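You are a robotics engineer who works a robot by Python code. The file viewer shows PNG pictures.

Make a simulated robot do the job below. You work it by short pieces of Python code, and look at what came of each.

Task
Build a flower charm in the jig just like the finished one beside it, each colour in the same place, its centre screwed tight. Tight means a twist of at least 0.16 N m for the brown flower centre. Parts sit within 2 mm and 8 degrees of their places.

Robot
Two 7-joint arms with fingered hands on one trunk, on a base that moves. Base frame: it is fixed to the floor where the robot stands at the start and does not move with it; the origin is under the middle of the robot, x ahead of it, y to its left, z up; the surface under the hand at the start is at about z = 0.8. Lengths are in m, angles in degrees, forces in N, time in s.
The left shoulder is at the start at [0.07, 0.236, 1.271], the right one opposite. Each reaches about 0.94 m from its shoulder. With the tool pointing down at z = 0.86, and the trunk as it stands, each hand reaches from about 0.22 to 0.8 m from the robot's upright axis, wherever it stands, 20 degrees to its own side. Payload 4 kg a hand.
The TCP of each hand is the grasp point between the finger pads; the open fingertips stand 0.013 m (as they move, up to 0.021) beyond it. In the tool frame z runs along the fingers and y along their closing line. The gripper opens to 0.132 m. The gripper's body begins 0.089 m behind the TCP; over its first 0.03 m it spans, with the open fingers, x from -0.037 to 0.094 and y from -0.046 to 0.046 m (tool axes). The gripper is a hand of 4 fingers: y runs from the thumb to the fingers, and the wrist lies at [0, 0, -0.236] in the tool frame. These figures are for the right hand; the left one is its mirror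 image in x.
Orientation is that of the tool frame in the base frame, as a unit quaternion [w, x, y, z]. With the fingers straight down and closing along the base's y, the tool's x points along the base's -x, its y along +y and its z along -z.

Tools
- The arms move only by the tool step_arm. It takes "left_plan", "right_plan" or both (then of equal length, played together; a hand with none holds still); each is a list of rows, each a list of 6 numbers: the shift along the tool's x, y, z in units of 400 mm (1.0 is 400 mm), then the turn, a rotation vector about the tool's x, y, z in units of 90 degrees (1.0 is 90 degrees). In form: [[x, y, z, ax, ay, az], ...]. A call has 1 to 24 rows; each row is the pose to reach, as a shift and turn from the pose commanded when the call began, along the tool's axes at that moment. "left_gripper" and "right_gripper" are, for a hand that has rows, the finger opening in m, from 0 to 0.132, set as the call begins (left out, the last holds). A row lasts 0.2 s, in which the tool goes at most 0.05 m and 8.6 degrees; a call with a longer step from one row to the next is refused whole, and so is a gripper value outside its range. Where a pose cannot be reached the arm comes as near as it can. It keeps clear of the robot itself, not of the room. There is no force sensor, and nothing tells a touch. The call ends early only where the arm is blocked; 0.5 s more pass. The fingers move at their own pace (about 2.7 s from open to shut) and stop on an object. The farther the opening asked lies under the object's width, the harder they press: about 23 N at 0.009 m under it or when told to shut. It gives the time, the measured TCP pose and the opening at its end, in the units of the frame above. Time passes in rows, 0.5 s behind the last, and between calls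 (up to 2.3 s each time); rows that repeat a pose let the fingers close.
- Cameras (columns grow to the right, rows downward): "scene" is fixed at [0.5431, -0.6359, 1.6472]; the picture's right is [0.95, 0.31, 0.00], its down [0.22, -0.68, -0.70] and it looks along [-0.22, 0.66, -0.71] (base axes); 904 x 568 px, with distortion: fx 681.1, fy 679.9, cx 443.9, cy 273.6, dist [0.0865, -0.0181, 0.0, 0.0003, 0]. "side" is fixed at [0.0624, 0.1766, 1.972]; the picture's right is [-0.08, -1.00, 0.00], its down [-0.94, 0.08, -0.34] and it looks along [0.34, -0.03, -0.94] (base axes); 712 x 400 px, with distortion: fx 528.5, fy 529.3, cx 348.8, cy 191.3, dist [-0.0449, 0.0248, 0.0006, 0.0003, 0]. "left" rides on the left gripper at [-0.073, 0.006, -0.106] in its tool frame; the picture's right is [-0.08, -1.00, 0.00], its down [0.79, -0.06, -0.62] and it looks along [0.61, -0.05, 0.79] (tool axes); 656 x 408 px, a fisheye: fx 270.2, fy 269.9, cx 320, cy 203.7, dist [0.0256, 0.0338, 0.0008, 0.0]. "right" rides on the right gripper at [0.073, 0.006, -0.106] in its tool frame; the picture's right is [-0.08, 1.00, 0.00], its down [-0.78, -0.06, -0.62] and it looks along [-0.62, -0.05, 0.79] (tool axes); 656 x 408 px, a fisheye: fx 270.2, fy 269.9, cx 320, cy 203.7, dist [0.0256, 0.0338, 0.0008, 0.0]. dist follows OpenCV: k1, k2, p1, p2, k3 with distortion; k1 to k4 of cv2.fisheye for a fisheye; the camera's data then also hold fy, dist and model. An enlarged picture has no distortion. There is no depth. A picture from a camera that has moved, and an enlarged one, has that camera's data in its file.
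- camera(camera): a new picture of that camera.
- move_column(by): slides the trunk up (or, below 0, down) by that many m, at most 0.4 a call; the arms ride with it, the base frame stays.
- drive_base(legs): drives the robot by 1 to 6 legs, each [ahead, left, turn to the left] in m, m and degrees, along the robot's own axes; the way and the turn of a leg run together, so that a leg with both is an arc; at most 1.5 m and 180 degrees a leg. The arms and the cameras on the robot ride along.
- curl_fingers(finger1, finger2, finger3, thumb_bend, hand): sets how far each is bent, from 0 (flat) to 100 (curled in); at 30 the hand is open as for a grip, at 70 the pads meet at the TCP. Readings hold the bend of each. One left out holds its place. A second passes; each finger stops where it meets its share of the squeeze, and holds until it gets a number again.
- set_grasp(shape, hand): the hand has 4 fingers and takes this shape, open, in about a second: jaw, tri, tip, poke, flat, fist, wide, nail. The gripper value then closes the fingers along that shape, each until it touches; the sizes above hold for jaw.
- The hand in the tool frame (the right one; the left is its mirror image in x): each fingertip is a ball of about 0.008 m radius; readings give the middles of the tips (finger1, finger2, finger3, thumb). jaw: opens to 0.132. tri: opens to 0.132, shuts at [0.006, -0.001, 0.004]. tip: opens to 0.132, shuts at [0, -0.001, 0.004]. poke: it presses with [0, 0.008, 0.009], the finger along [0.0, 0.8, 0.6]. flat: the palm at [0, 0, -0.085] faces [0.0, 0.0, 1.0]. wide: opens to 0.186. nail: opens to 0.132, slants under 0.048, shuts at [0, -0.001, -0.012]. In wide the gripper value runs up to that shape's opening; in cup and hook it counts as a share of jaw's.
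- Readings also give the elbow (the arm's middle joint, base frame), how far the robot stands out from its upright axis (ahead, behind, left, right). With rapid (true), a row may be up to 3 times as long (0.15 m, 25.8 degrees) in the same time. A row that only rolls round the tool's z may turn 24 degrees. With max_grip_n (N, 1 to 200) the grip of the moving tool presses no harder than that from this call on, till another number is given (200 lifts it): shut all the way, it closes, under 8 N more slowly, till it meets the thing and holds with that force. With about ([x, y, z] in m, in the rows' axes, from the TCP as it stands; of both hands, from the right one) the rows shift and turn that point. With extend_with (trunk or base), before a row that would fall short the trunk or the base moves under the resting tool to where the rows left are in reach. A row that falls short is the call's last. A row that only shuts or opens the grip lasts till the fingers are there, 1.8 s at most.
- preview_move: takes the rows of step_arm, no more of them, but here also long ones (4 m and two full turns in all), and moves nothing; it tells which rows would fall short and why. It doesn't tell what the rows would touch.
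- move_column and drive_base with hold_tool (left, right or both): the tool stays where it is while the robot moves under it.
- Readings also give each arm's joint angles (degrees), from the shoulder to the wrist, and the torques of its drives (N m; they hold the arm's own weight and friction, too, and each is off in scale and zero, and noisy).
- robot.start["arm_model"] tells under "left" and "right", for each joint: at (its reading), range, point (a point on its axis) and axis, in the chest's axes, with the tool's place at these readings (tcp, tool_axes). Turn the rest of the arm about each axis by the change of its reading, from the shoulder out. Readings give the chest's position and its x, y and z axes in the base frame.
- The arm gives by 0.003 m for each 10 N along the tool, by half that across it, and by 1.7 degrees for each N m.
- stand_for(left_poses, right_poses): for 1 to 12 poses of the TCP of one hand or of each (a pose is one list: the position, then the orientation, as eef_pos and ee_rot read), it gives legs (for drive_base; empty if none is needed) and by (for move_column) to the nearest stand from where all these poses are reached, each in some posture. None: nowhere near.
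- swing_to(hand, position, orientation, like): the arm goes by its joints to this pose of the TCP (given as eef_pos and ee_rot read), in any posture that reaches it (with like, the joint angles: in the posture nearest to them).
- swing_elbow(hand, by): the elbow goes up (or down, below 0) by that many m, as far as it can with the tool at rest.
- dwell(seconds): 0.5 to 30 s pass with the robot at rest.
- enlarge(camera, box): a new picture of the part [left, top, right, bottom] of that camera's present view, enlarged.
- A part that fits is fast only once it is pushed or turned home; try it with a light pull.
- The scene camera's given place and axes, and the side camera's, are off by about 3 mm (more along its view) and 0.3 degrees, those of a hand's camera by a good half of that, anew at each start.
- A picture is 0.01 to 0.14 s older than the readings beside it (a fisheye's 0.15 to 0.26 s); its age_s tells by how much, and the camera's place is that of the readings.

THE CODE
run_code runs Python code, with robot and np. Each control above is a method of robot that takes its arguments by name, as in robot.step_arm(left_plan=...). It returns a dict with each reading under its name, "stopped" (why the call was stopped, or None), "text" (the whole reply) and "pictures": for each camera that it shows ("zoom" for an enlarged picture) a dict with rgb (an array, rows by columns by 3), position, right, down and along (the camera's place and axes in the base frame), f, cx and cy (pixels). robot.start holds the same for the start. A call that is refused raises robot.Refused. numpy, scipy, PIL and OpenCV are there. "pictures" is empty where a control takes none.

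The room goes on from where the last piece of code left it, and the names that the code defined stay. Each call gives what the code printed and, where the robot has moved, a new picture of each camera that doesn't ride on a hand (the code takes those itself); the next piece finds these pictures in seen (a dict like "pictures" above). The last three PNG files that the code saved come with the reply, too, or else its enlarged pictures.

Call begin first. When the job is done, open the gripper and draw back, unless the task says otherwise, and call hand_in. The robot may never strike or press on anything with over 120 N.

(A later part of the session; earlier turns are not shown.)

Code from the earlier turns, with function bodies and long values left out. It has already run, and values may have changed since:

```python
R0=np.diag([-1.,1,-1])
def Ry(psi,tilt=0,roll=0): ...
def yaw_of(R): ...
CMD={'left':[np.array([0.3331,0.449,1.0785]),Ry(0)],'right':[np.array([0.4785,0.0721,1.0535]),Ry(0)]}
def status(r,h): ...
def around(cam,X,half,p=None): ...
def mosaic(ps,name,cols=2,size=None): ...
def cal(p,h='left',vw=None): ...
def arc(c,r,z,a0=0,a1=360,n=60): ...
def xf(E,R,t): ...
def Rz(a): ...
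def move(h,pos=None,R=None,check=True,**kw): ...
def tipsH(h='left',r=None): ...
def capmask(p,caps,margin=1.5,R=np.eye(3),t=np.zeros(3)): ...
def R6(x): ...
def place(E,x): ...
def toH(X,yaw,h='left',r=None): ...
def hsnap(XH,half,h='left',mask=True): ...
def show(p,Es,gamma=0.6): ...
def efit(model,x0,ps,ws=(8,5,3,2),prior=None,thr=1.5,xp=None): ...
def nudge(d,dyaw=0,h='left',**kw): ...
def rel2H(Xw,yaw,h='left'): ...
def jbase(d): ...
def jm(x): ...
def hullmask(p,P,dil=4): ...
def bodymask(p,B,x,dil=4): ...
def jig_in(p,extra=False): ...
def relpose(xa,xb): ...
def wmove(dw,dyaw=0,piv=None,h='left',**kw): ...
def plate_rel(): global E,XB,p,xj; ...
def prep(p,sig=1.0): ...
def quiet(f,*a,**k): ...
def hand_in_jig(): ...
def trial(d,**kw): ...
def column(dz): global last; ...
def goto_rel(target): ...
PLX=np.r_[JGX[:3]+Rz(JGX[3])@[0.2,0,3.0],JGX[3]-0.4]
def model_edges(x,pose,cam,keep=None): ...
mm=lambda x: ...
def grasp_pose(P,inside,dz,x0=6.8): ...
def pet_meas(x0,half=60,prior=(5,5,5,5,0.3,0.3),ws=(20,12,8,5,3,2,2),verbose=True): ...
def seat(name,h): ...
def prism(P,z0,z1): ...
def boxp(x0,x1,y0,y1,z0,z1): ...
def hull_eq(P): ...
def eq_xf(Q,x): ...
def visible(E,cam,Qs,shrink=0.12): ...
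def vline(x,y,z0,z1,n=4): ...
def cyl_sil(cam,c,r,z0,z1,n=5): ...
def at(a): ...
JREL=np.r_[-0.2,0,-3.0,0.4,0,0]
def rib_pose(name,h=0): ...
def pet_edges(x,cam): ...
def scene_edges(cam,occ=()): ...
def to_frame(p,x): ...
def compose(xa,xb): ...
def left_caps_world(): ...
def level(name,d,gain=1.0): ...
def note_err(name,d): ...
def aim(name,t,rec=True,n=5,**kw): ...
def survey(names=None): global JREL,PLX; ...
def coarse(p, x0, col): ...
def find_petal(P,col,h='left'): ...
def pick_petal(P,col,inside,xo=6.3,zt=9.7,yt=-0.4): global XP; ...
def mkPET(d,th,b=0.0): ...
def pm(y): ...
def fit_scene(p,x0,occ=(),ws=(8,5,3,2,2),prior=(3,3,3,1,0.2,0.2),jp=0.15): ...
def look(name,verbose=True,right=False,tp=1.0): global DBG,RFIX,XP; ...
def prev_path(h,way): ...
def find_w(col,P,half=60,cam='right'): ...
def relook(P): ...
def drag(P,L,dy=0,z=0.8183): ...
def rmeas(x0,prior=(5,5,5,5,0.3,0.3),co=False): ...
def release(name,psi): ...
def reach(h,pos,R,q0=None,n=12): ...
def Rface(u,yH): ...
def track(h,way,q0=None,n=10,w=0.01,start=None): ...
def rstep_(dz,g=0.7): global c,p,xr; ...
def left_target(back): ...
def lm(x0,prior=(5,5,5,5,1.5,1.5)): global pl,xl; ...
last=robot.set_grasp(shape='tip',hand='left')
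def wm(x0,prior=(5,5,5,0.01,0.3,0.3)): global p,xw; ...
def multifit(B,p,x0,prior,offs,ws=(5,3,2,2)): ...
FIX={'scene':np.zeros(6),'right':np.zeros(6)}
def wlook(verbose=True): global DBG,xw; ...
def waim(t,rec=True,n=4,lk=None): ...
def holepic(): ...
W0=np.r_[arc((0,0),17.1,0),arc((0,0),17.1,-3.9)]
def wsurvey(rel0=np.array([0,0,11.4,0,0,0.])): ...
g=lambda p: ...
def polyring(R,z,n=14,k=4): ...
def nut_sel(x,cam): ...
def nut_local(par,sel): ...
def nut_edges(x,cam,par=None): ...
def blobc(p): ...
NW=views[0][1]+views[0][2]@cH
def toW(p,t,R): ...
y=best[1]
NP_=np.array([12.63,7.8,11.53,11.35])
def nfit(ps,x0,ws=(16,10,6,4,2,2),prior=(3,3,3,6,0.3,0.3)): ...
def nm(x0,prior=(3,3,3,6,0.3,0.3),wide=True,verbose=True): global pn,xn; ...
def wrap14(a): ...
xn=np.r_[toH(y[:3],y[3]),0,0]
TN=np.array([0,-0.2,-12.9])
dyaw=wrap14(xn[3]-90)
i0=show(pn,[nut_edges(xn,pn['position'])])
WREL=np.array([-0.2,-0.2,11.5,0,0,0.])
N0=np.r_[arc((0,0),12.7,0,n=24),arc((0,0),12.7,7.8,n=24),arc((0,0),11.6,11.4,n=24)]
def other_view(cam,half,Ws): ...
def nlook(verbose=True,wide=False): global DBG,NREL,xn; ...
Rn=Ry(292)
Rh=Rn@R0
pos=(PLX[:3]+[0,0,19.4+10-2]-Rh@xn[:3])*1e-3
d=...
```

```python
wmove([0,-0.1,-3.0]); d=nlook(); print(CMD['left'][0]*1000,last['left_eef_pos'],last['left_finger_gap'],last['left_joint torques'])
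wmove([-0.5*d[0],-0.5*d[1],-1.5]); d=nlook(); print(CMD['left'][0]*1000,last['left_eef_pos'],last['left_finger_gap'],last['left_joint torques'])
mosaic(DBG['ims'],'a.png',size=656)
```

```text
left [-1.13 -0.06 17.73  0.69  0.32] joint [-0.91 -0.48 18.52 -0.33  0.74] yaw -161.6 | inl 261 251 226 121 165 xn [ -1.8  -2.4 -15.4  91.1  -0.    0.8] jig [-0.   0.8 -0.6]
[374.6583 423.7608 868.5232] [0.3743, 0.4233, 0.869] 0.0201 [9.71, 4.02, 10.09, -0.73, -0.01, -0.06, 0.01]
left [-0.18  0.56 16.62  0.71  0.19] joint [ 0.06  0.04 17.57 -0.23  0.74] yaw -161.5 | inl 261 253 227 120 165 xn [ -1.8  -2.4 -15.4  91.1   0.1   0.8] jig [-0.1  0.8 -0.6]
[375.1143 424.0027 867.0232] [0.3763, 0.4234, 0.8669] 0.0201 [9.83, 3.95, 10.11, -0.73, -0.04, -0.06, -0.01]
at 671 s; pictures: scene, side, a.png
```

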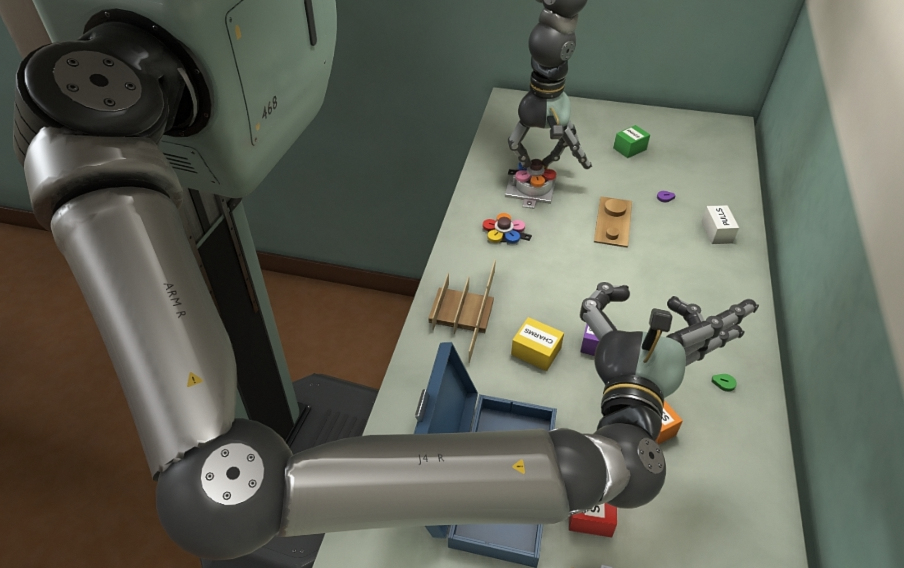

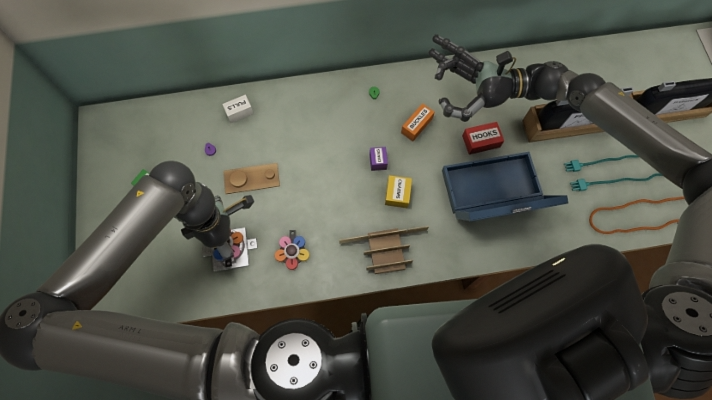

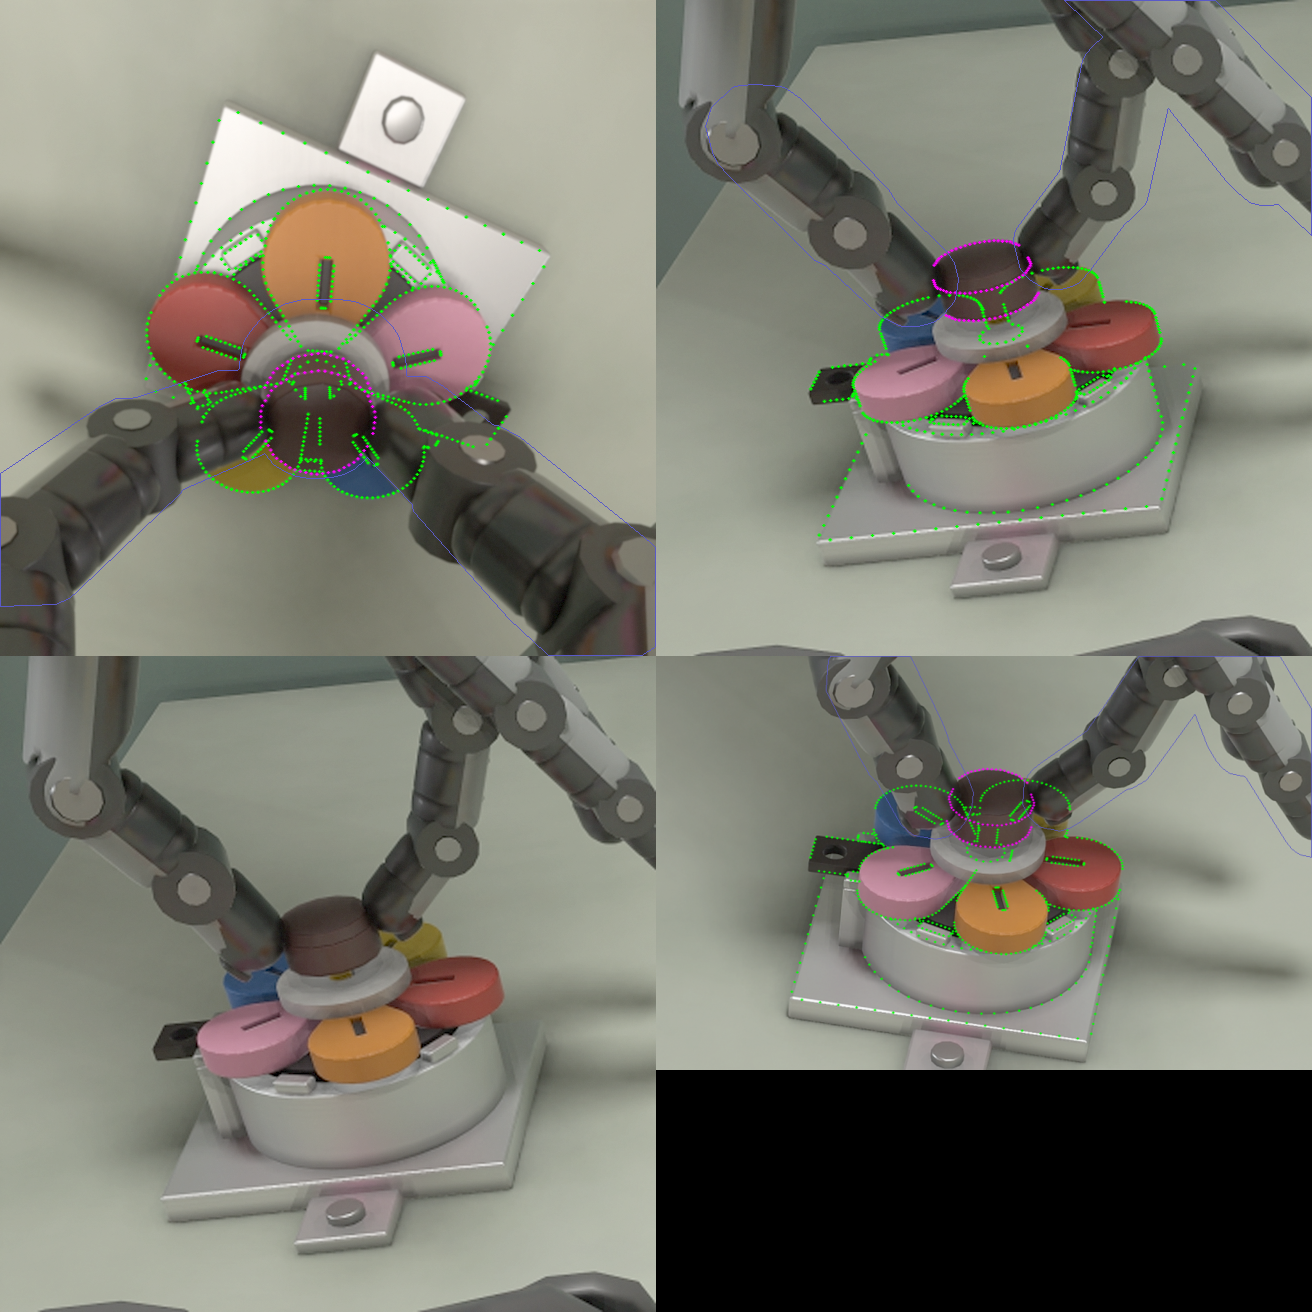

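```python
def rep(): print('   cmd',np.round(CMD['left'][0]*1000,1),last['left_eef_pos'],last['left_finger_gap'],last['left_joint torques'],'t',last['time_s'])
for k in range(2):
    z0=d[2]; wmove([-0.3*d[0],-0.3*d[1],-1.3]); d=nlook(); rep()
    if z0-d[2]<0.4: break
mosaic(DBG['ims'],'a.png',size=656)
```

```text
left [-0.12  0.6  15.08  1.2  -0.35] joint [ 0.13  0.16 15.95  0.15 -0.06] yaw -161.7 | inl 269 255 223 124 163 xn [ -2.   -2.3 -15.5  91.2   0.8   1. ] jig [ 0.2  0.5 -0.8]
   cmd [375.1 424.  865.7] [0.3763, 0.4234, 0.8656] 0.0201 [9.78, 4.08, 10.21, -0.93, 0.08, -0.04, -0.04] t 671.8
left [-0.51  0.9  13.96  0.91 -1.09] joint [-0.01 -0.06 15.18  0.28  0.39] yaw -162.3 | inl 259 252 239 138 161 xn [ -2.3  -1.7 -15.5  90.3   1.4   0.5] jig [ 0.1  0.2 -0.4]
   cmd [375.1 423.9 864.4] [0.3748, 0.4227, 0.8642] 0.0201 [9.4, 3.85, 9.68, -0.46, 0.05, 0.05, 0.03] t 673.1
at 673 s; pictures: scene, side, a.png
```

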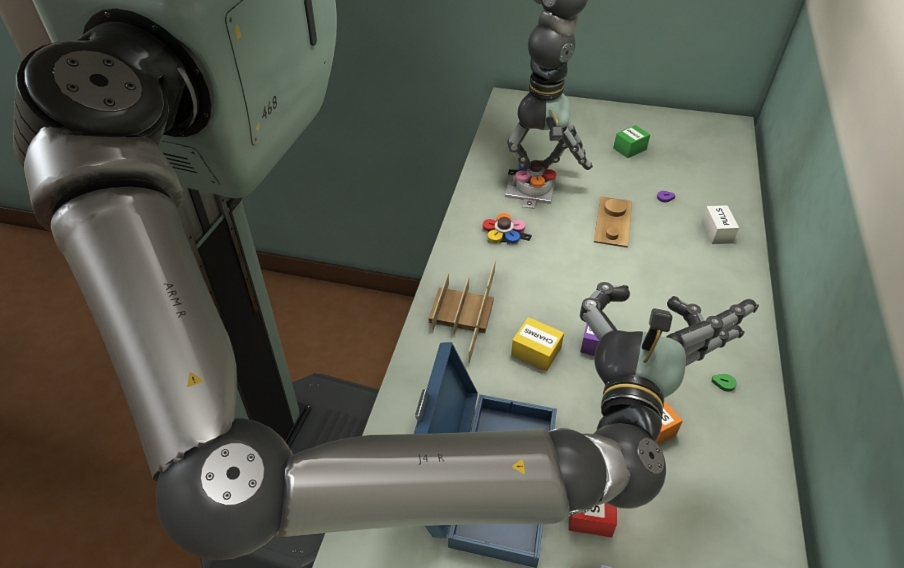

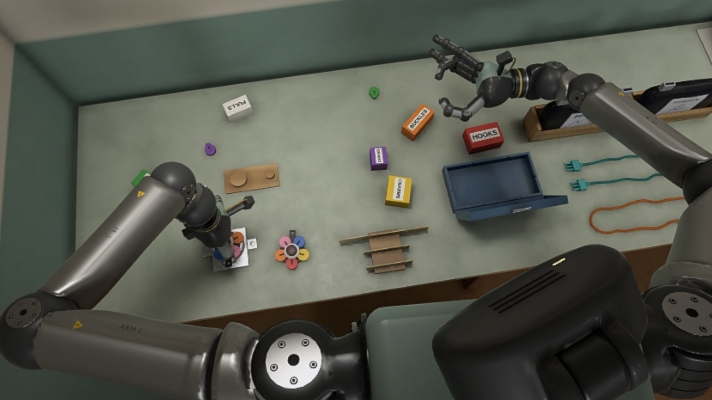

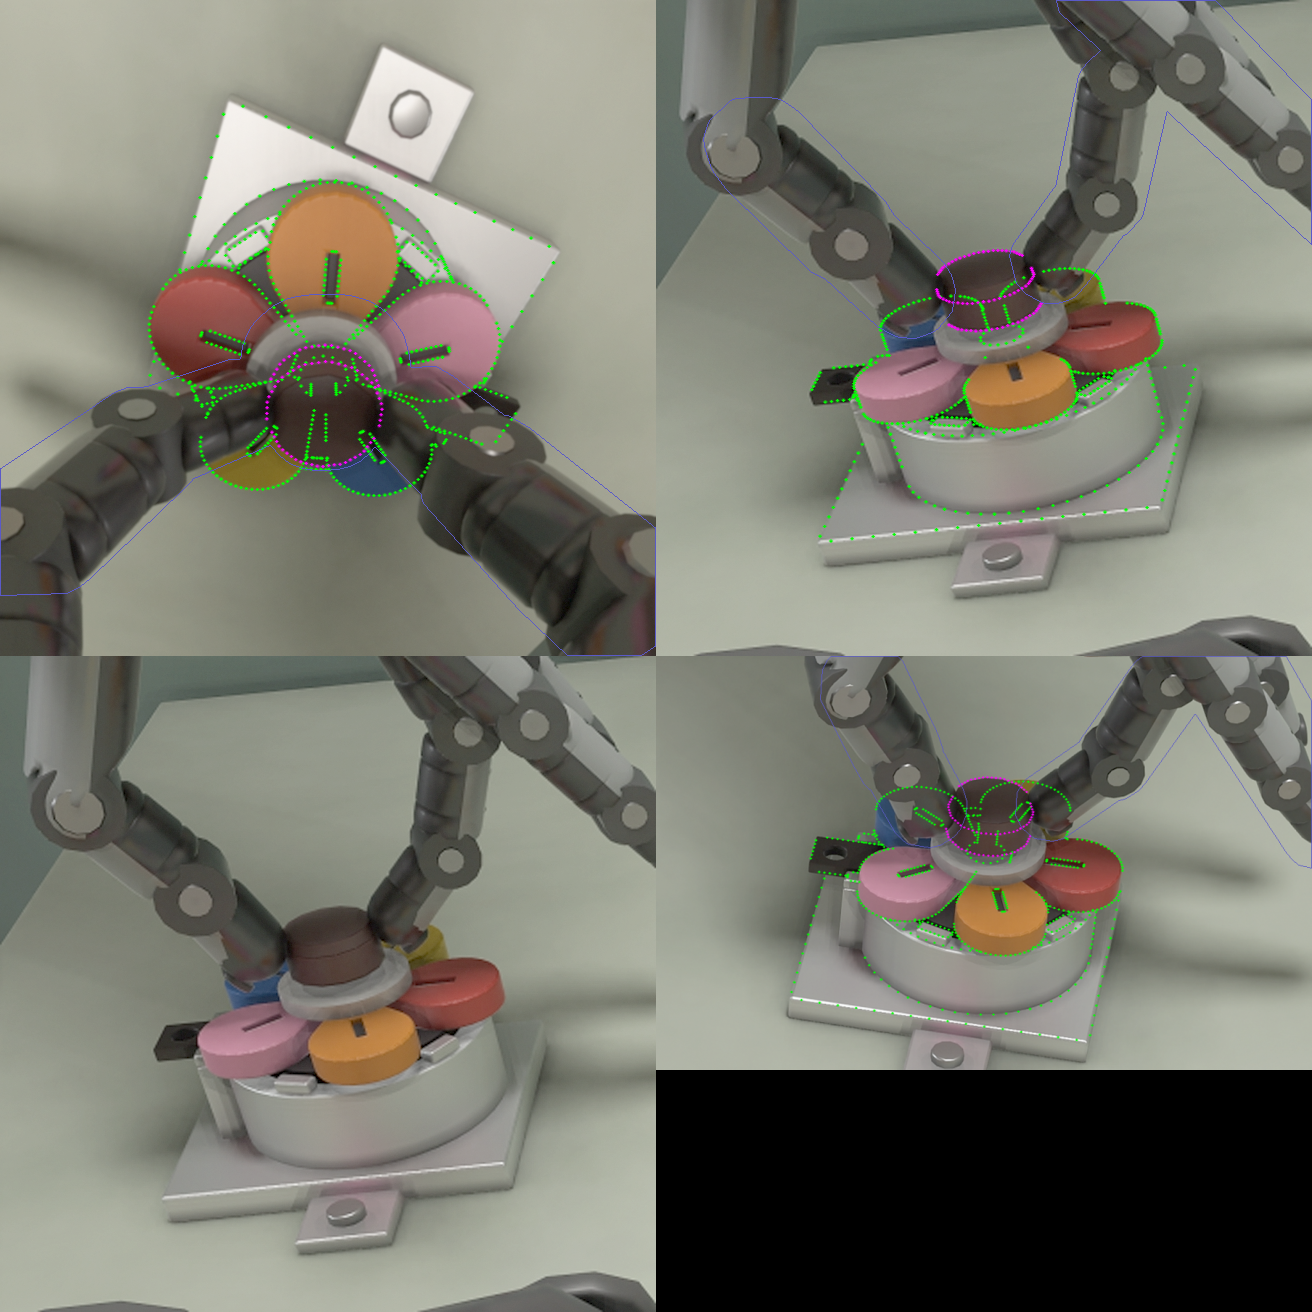

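```python
wmove([0,0,-1.2]); d=nlook(); rep()
mosaic(DBG['ims'][1:3],'a.png',size=656)
```

```text
left [-0.55  0.96 13.86  0.59 -1.3 ] joint [-0.02 -0.03 15.15  0.04  0.27] yaw -162.4 | inl 263 254 233 149 168 xn [ -2.4  -2.4 -14.7  90.    1.4   0.1] jig [ 0.1  0.2 -0.4]
   cmd [375.1 423.9 863.2] [0.3751, 0.4232, 0.8641] 0.021 [9.24, 3.54, 9.37, -1.21, 0.16, -0.21, -0.01] t 674.4
at 674 s; pictures: scene, side, a.png
```

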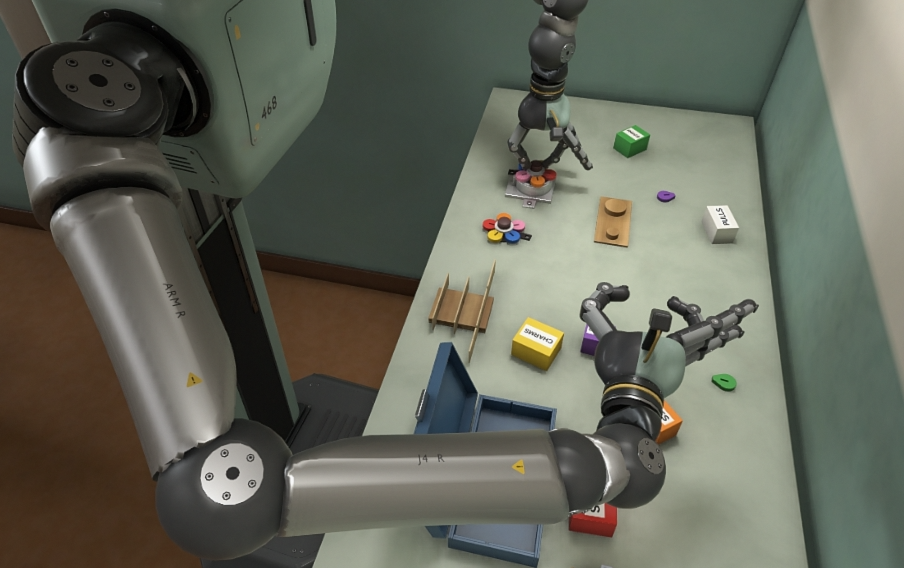

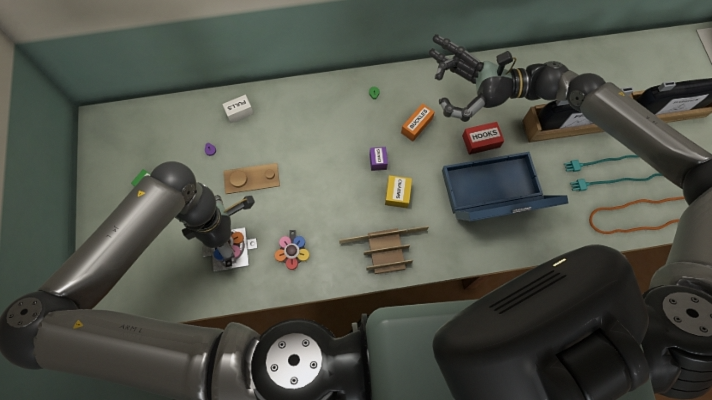

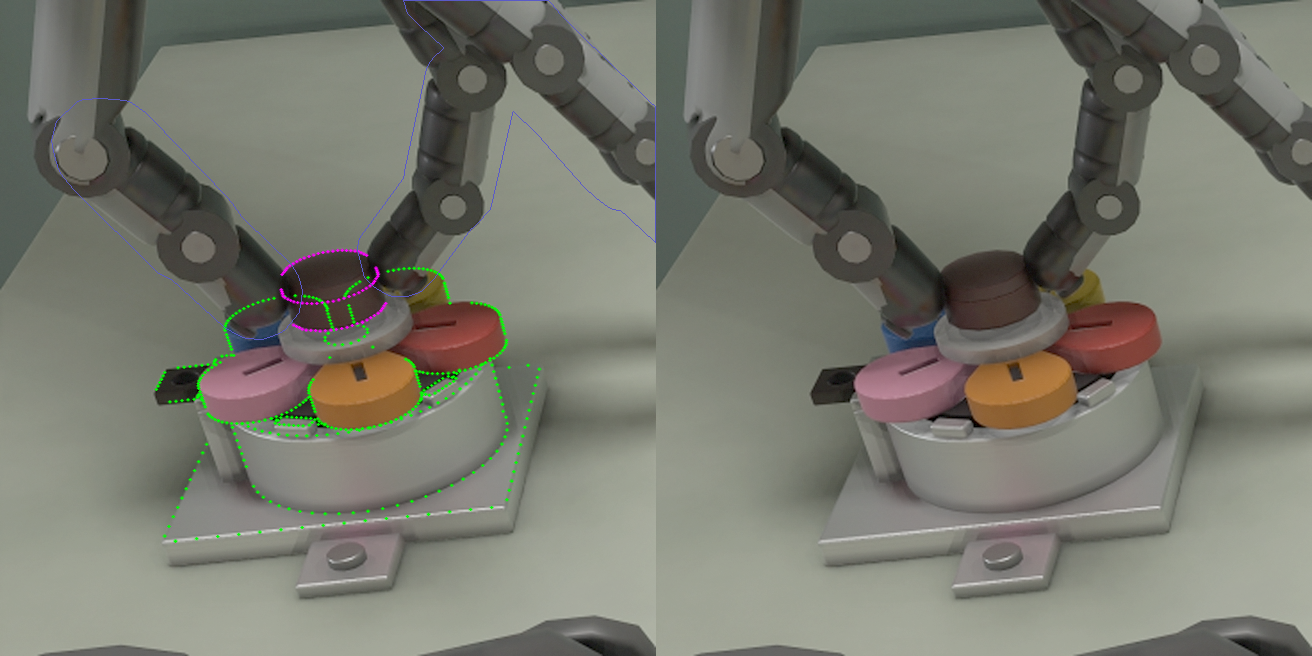

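```python
def turn(deg,dz,piv,rs=8.0,hold=1,**kw):
    # deg>0: clockwise seen from above
    global last
    p0,Rc=CMD['left']; c0=Rc@R0@np.r_[piv[:2],0]*1e-3; n=int(np.ceil(abs(deg)/rs)); rows=[]
    for i in range(1,n+1):
        a=deg*i/n; P=c0-Rz(-a)@c0+[0,0,dz*1e-3*i/n]
        rows.append(list(map(float,np.r_[Rc.T@P/0.4,Rc.T@np.array([0,0,-a])/90])))
    rows+=[rows[-1]]*hold
    r=robot.step_arm(left_plan=rows,**kw); last=r; CMD['left']=[p0+P,Rz(-deg)@Rc]
    if r['stopped']: print(r['text'][:500]); status(r,'left'); raise RuntimeError('stopped')
    return r
PIV=np.array([-1.8,-2.3])
turn(96,-0.35,PIV); status(last,'left'); d=nlook(); rep()
mosaic(DBG['ims'],'a.png',size=656)
```

```text
left t 677.2 pos [0.3716, 0.4197, 0.8639] yaw -163.9 err mm [ 0.4 -2.3  1. ] deg [ 0.  -0.2  0.1] gap 0.0204 stop None q [74.3, 80.9, -96.8, 117.1, -70.8, -12.4, 50.3]
left [ 0.81  0.3  13.86  0.62  0.24] joint [ 0.76  0.26 13.93  0.71  0.37] yaw 107.0 | inl 235 84 93 52 55 xn [ -1.9  -1.3 -14.8  93.1  -0.7   0.1] jig [-0.3  0.5  0. ]
   cmd [371.2 422.  862.9] [0.3716, 0.4197, 0.8639] 0.0204 [9.14, 3.47, 9.28, -0.7, -0.28, -0.09, -0.05] t 677.2
at 677 s; pictures: scene, side, a.png
```

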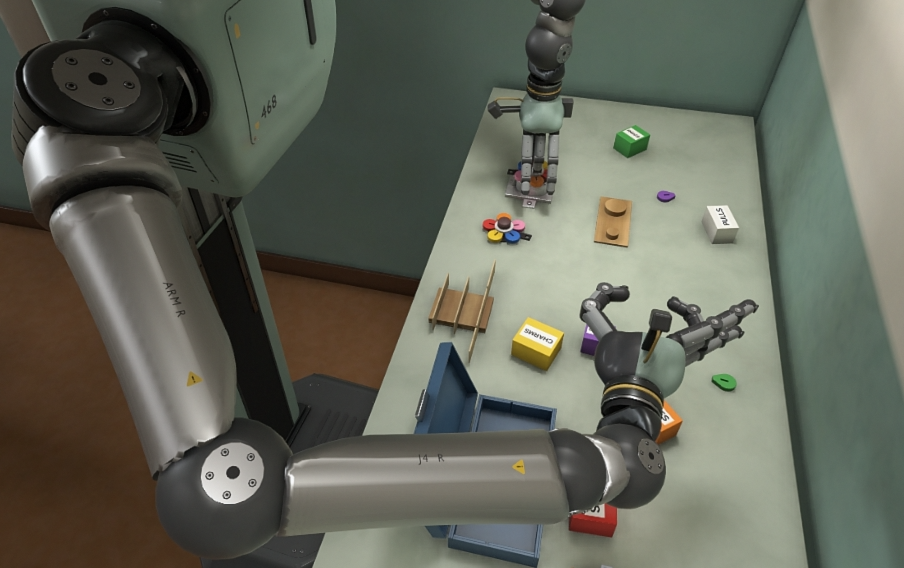

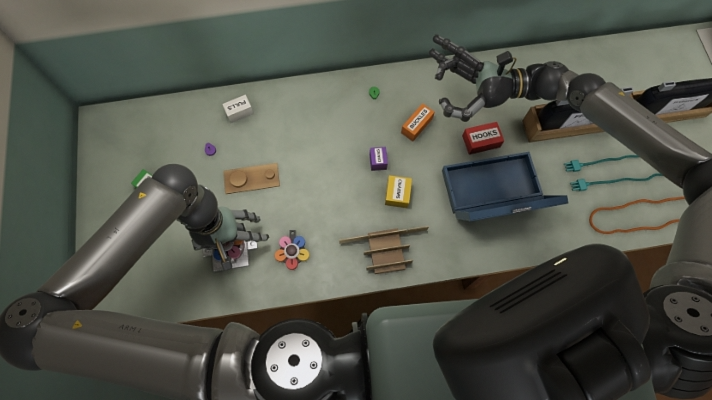

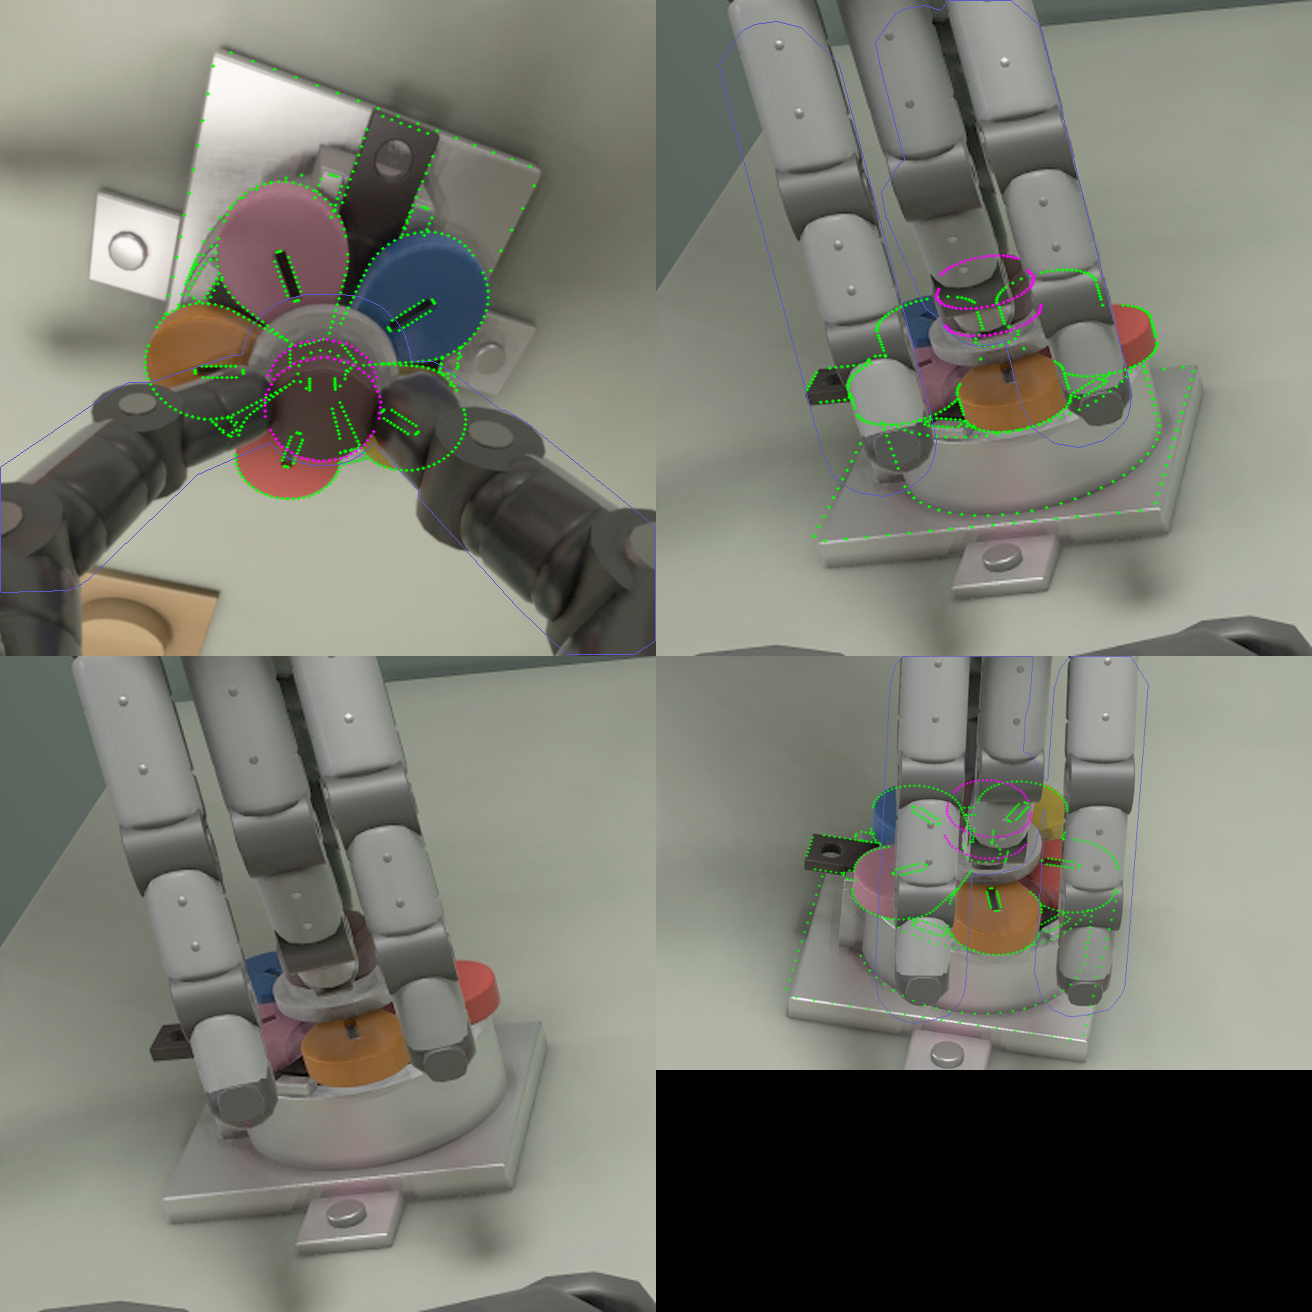

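```python
wmove([0.6,0.3,0],hold=1)
PIV=np.array([-1.3,-1.8])
turn(104,-0.4,PIV); status(last,'left'); d=nlook(); rep()
mosaic(DBG['ims'],'a.png',size=656)
```

```text
left t 681.0 pos [0.3711, 0.4242, 0.862] yaw 92.1 err mm [ 0.4 -1.5 -0.5] deg [ 0.  -0.   0.1] gap 0.0199 stop None q [73.5, 81.0, -96.5, 116.3, -70.3, -12.3, -54.6]
left [ 0.28 -0.74 13.55  0.06  0.19] joint [ 0.31 -0.16 14.88  0.2   1.36] yaw 2.7 | inl 250 241 162 96 147 xn [ -2.1  -1.  -15.   94.4   0.3  -0.1] jig [ 0.3  0.4 -0.6]
   cmd [370.7 425.7 862.5] [0.3711, 0.4242, 0.862] 0.0199 [9.58, 4.82, 9.65, -1.75, -0.45, -0.65, 0.04] t 681.0
at 681 s; pictures: scene, side, a.png
```

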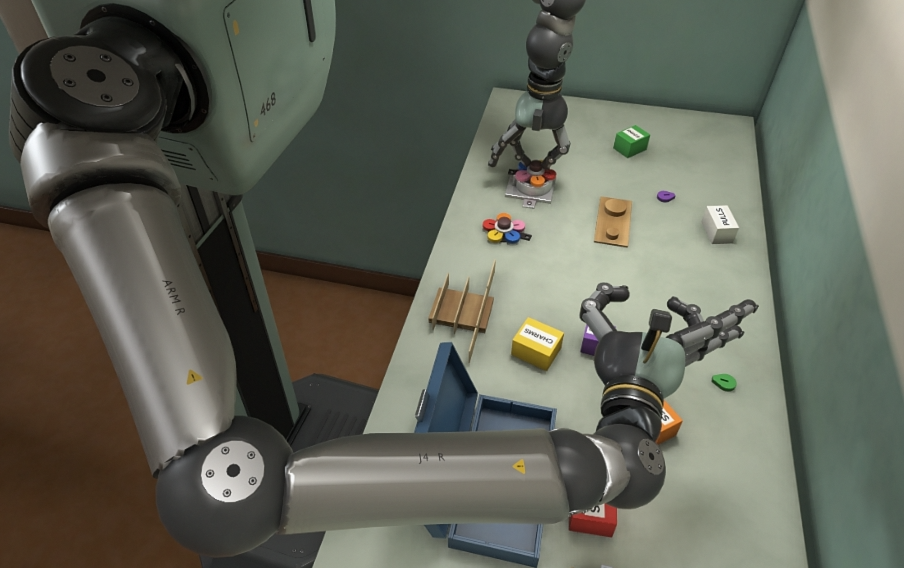

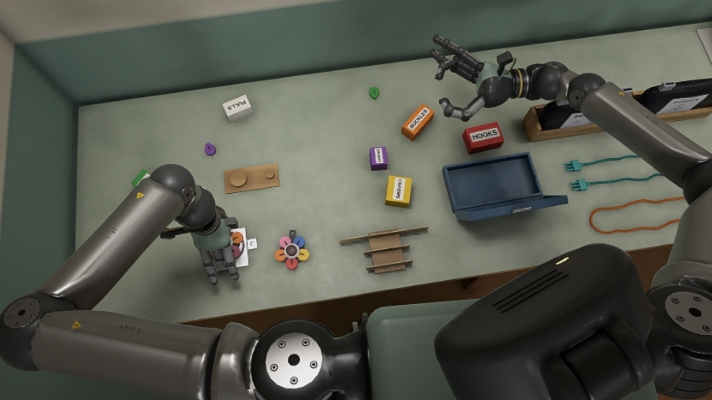

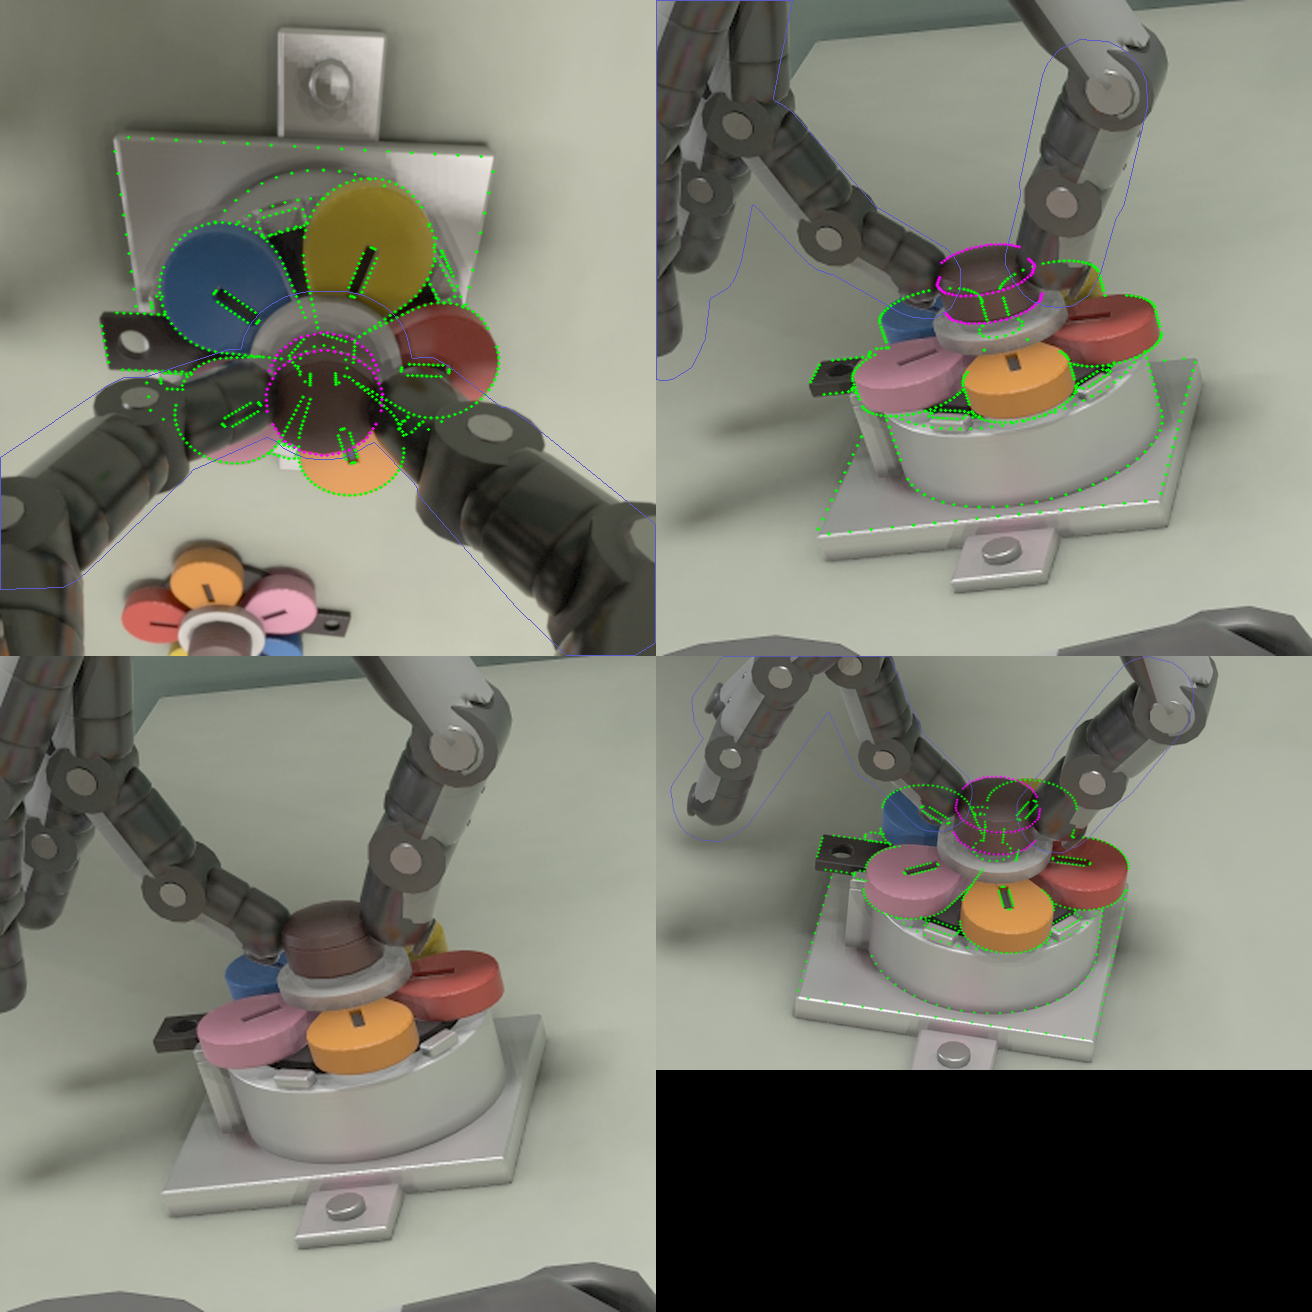

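```python
wmove([-0.4,-1.3,-0.4],hold=1); rep()
PIV=np.array([-1.0,-1.5])
turn(100,-0.35,PIV); status(last,'left'); rep()
move('left',grip=0.040,hold=6,verbose=False); status(last,'left')
wmove([0,0,3],hold=1)
turn(-100,0,[0,0],rs=20); status(last,'left')
xn[3]=90; d=nlook(wide=True); rep()
mosaic(DBG['ims'],'a.png',size=656)
```

```text
cmd [370.3 424.4 862.1] [0.3712, 0.424, 0.8619] 0.0199 [9.42, 4.05, 9.62, -1.89, -0.18, -0.65, 0.02] t 681.4
left t 684.4 pos [0.3742, 0.4252, 0.8617] yaw -8.0 err mm [ 1.2  0.4 -0. ] deg [-0.  -0.2 -0. ] gap 0.0204 stop None q [71.7, 80.9, -94.5, 115.8, -70.2, -12.4, -155.1]
   cmd [373.  424.8 861.7] [0.3742, 0.4252, 0.8617] 0.0204 [7.85, 4.16, 8.72, -1.46, -0.11, -0.14, 0.01] t 684.4
left t 686.9 pos [0.3728, 0.4241, 0.861] yaw -7.7 err mm [-0.2 -0.7 -0.7] deg [-0.1 -0.3  0.3] gap 0.0415 stop None q [71.5, 80.9, -94.6, 115.8, -69.9, -12.5, -154.9]
left t 689.4 pos [0.3744, 0.4244, 0.8633] yaw 92.3 err mm [ 1.4 -0.4 -1.4] deg [ 0.  -0.2  0.3] gap 0.0415 stop None q [71.0, 81.0, -93.1, 116.3, -71.1, -12.3, -54.4]
left [ 1.68 -0.07 14.12 -0.5   0.28] joint [ 0.21 -0.22 14.4  -0.35  0.32] yaw 7.2 | inl 296 256 216 179 242 xn [ -1.5   0.2 -15.   99.4   0.2   0.3] jig [ 0.5 -0.1 -0.3]
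   cmd [373.  424.8 864.7] [0.3744, 0.4244, 0.8633] 0.0415 [9.49, 4.89, 10.15, -0.95, -0.2, 0.03, 0.05] t 689.4
at 689 s; pictures: scene, side, a.png
```

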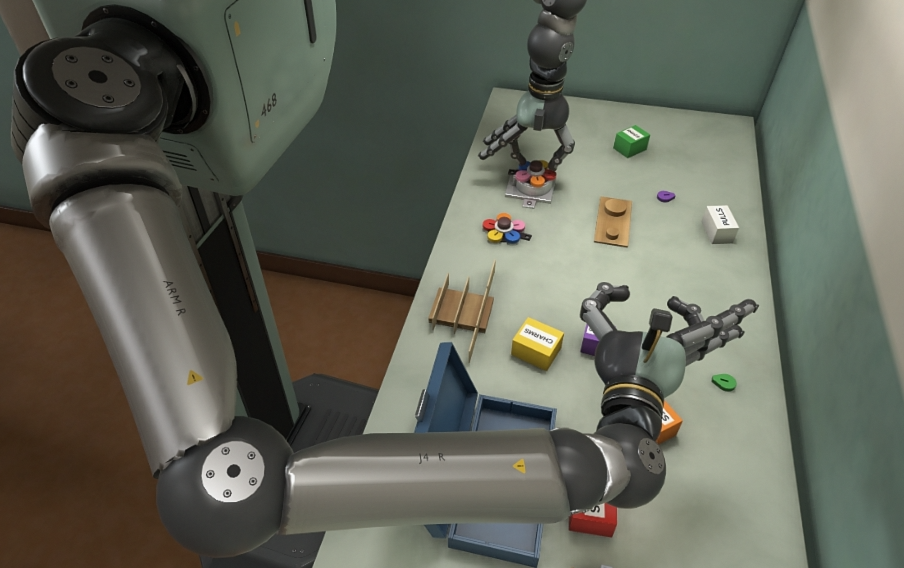

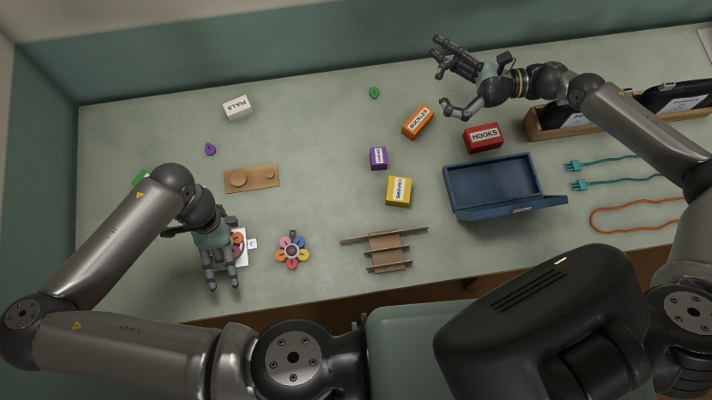

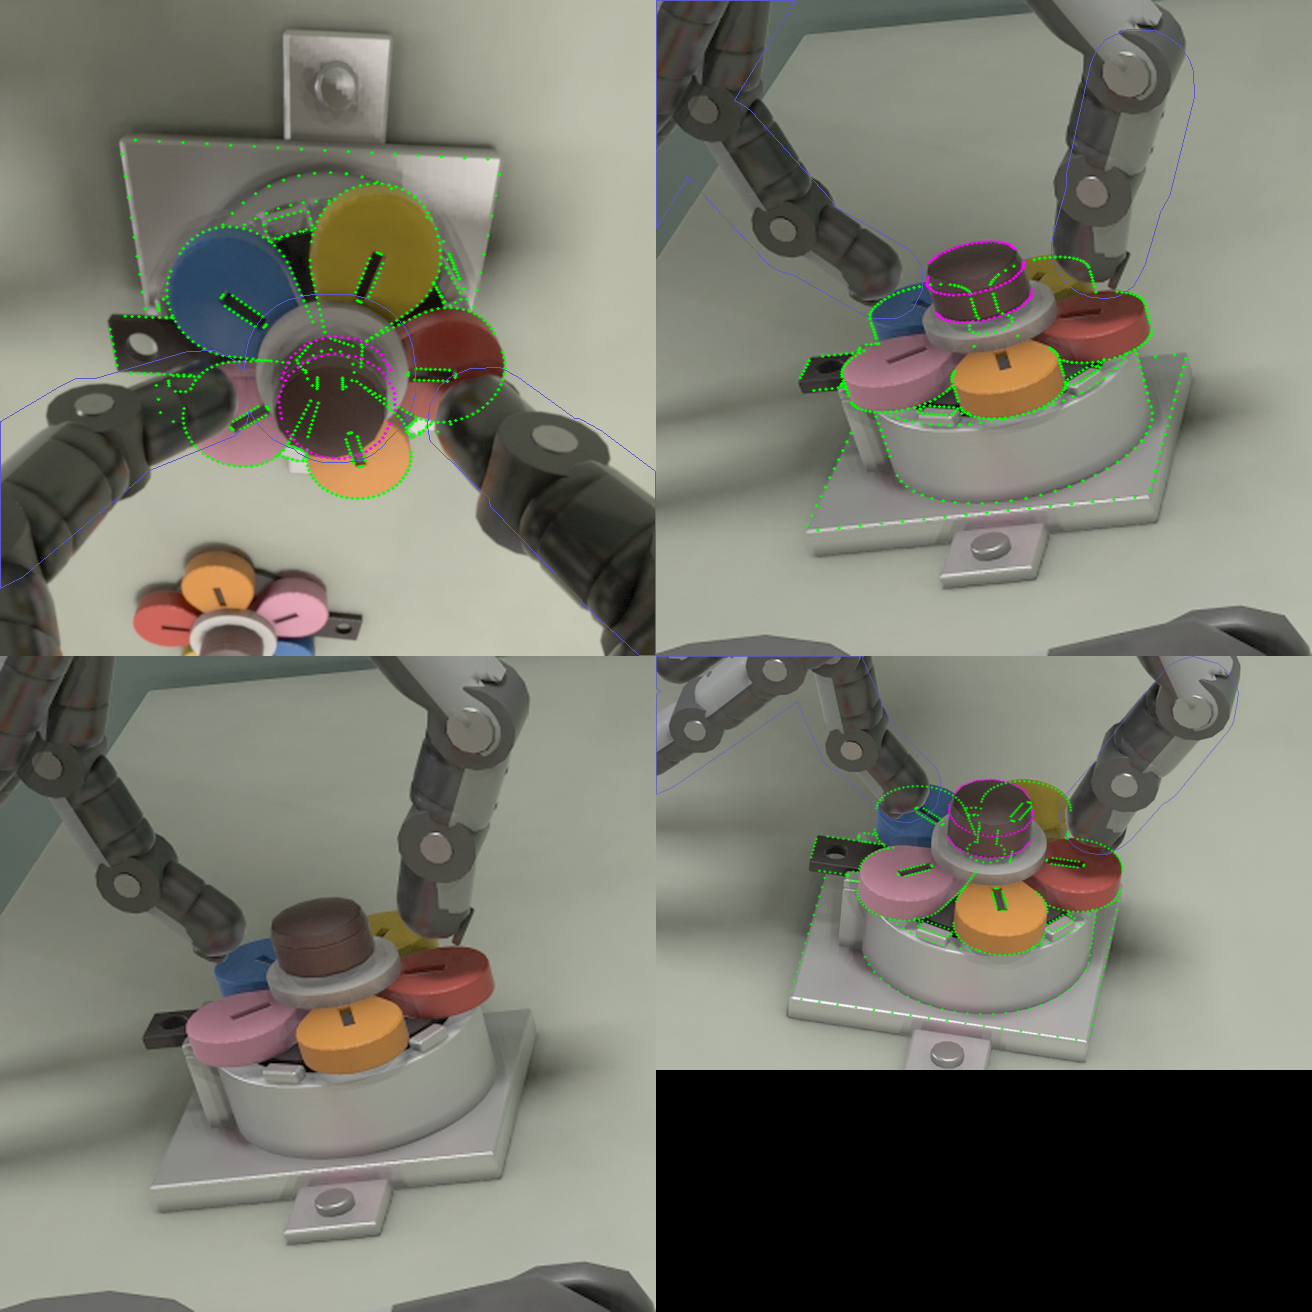

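```python
NZ=14.4
def plateH(verbose=True):
    xs0=rel2H(PLX[:3],PLX[3])+[0,0,-2,0,0,0]; pw=hsnap(xs0,118); m0=pw['mask']
    pw['mask']=m0|hullmask(pw,place(N0+[0,0,NZ,0,0,0],xs0),10)|hullmask(pw,place(place(W0,WREL),xs0),10)
    xs,i1,Es=fit_scene(pw,xs0,ws=(14,10,8,5,3,2,2),jp=0.5); c=xs[:3]+R6(xs[:6])@[0,0,NZ]
    if verbose: print('psi %.0f nut bottom in H'%yaw_of(CMD['left'][1]),np.round(c,2),'tilt',np.round(xs[4:6],2),'jig',np.round(JREL[[0,1,3]]+xs[6:],2),i1['inl'],i1['n'])
    return c,xs,pw,Es
obs=[]
for k in range(3):
    if k: turn(-104,0,[0,0],rs=20)
    c,xs,pw,Es=plateH(); obs.append((yaw_of(CMD['left'][1]),c)); print('   ',last['left_eef_pos'],last['left_joint angles'])
A=[];b=[]
for psi,c in obs:
    M=Rz(psi)[:2,:2].T; A.append(np.c_[np.eye(2),M]); b.append(c[:2])
sol,res,_,_=np.linalg.lstsq(np.vstack(A),np.concatenate(b),rcond=None); print('axis in H',sol[:2],'stud - axis (world)',sol[2:],np.vstack(A)@sol-np.concatenate(b))
```

```text
psi 92 nut bottom in H [ -1.34   1.93 -14.65] tilt [-0.14 -0.11] jig [ 0.49 -0.1  -0.4 ] 284 365
    [0.3744, 0.4244, 0.8633] [71.0, 81.0, -93.1, 116.3, -71.1, -12.3, -54.4]
psi -164 nut bottom in H [  0.89   1.83 -14.66] tilt [ 0.02 -0.16] jig [ 0.4   0.51 -0.27] 267 362
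    [0.3744, 0.4247, 0.8631] [64.8, 80.6, -87.0, 115.7, -71.6, -13.2, 49.1]
psi -60 nut bottom in H [  0.33  -1.16 -14.38] tilt [ 0.08 -0.06] jig [0.14 0.52 0.09] 291 359
    [0.3745, 0.4246, 0.8647] [64.4, 80.7, -86.1, 115.7, -72.1, -13.0, 153.5]
axis in H [-0.2843  0.7   ] stud - axis (world) [-1.1047 -1.3215] [-0.2306 -0.0774  0.2499 -0.1651 -0.0193  0.2425]
at 693 s; pictures: scene, side, 1427_zoom.png, 1429_zoom.png, 1431_zoom.png
```

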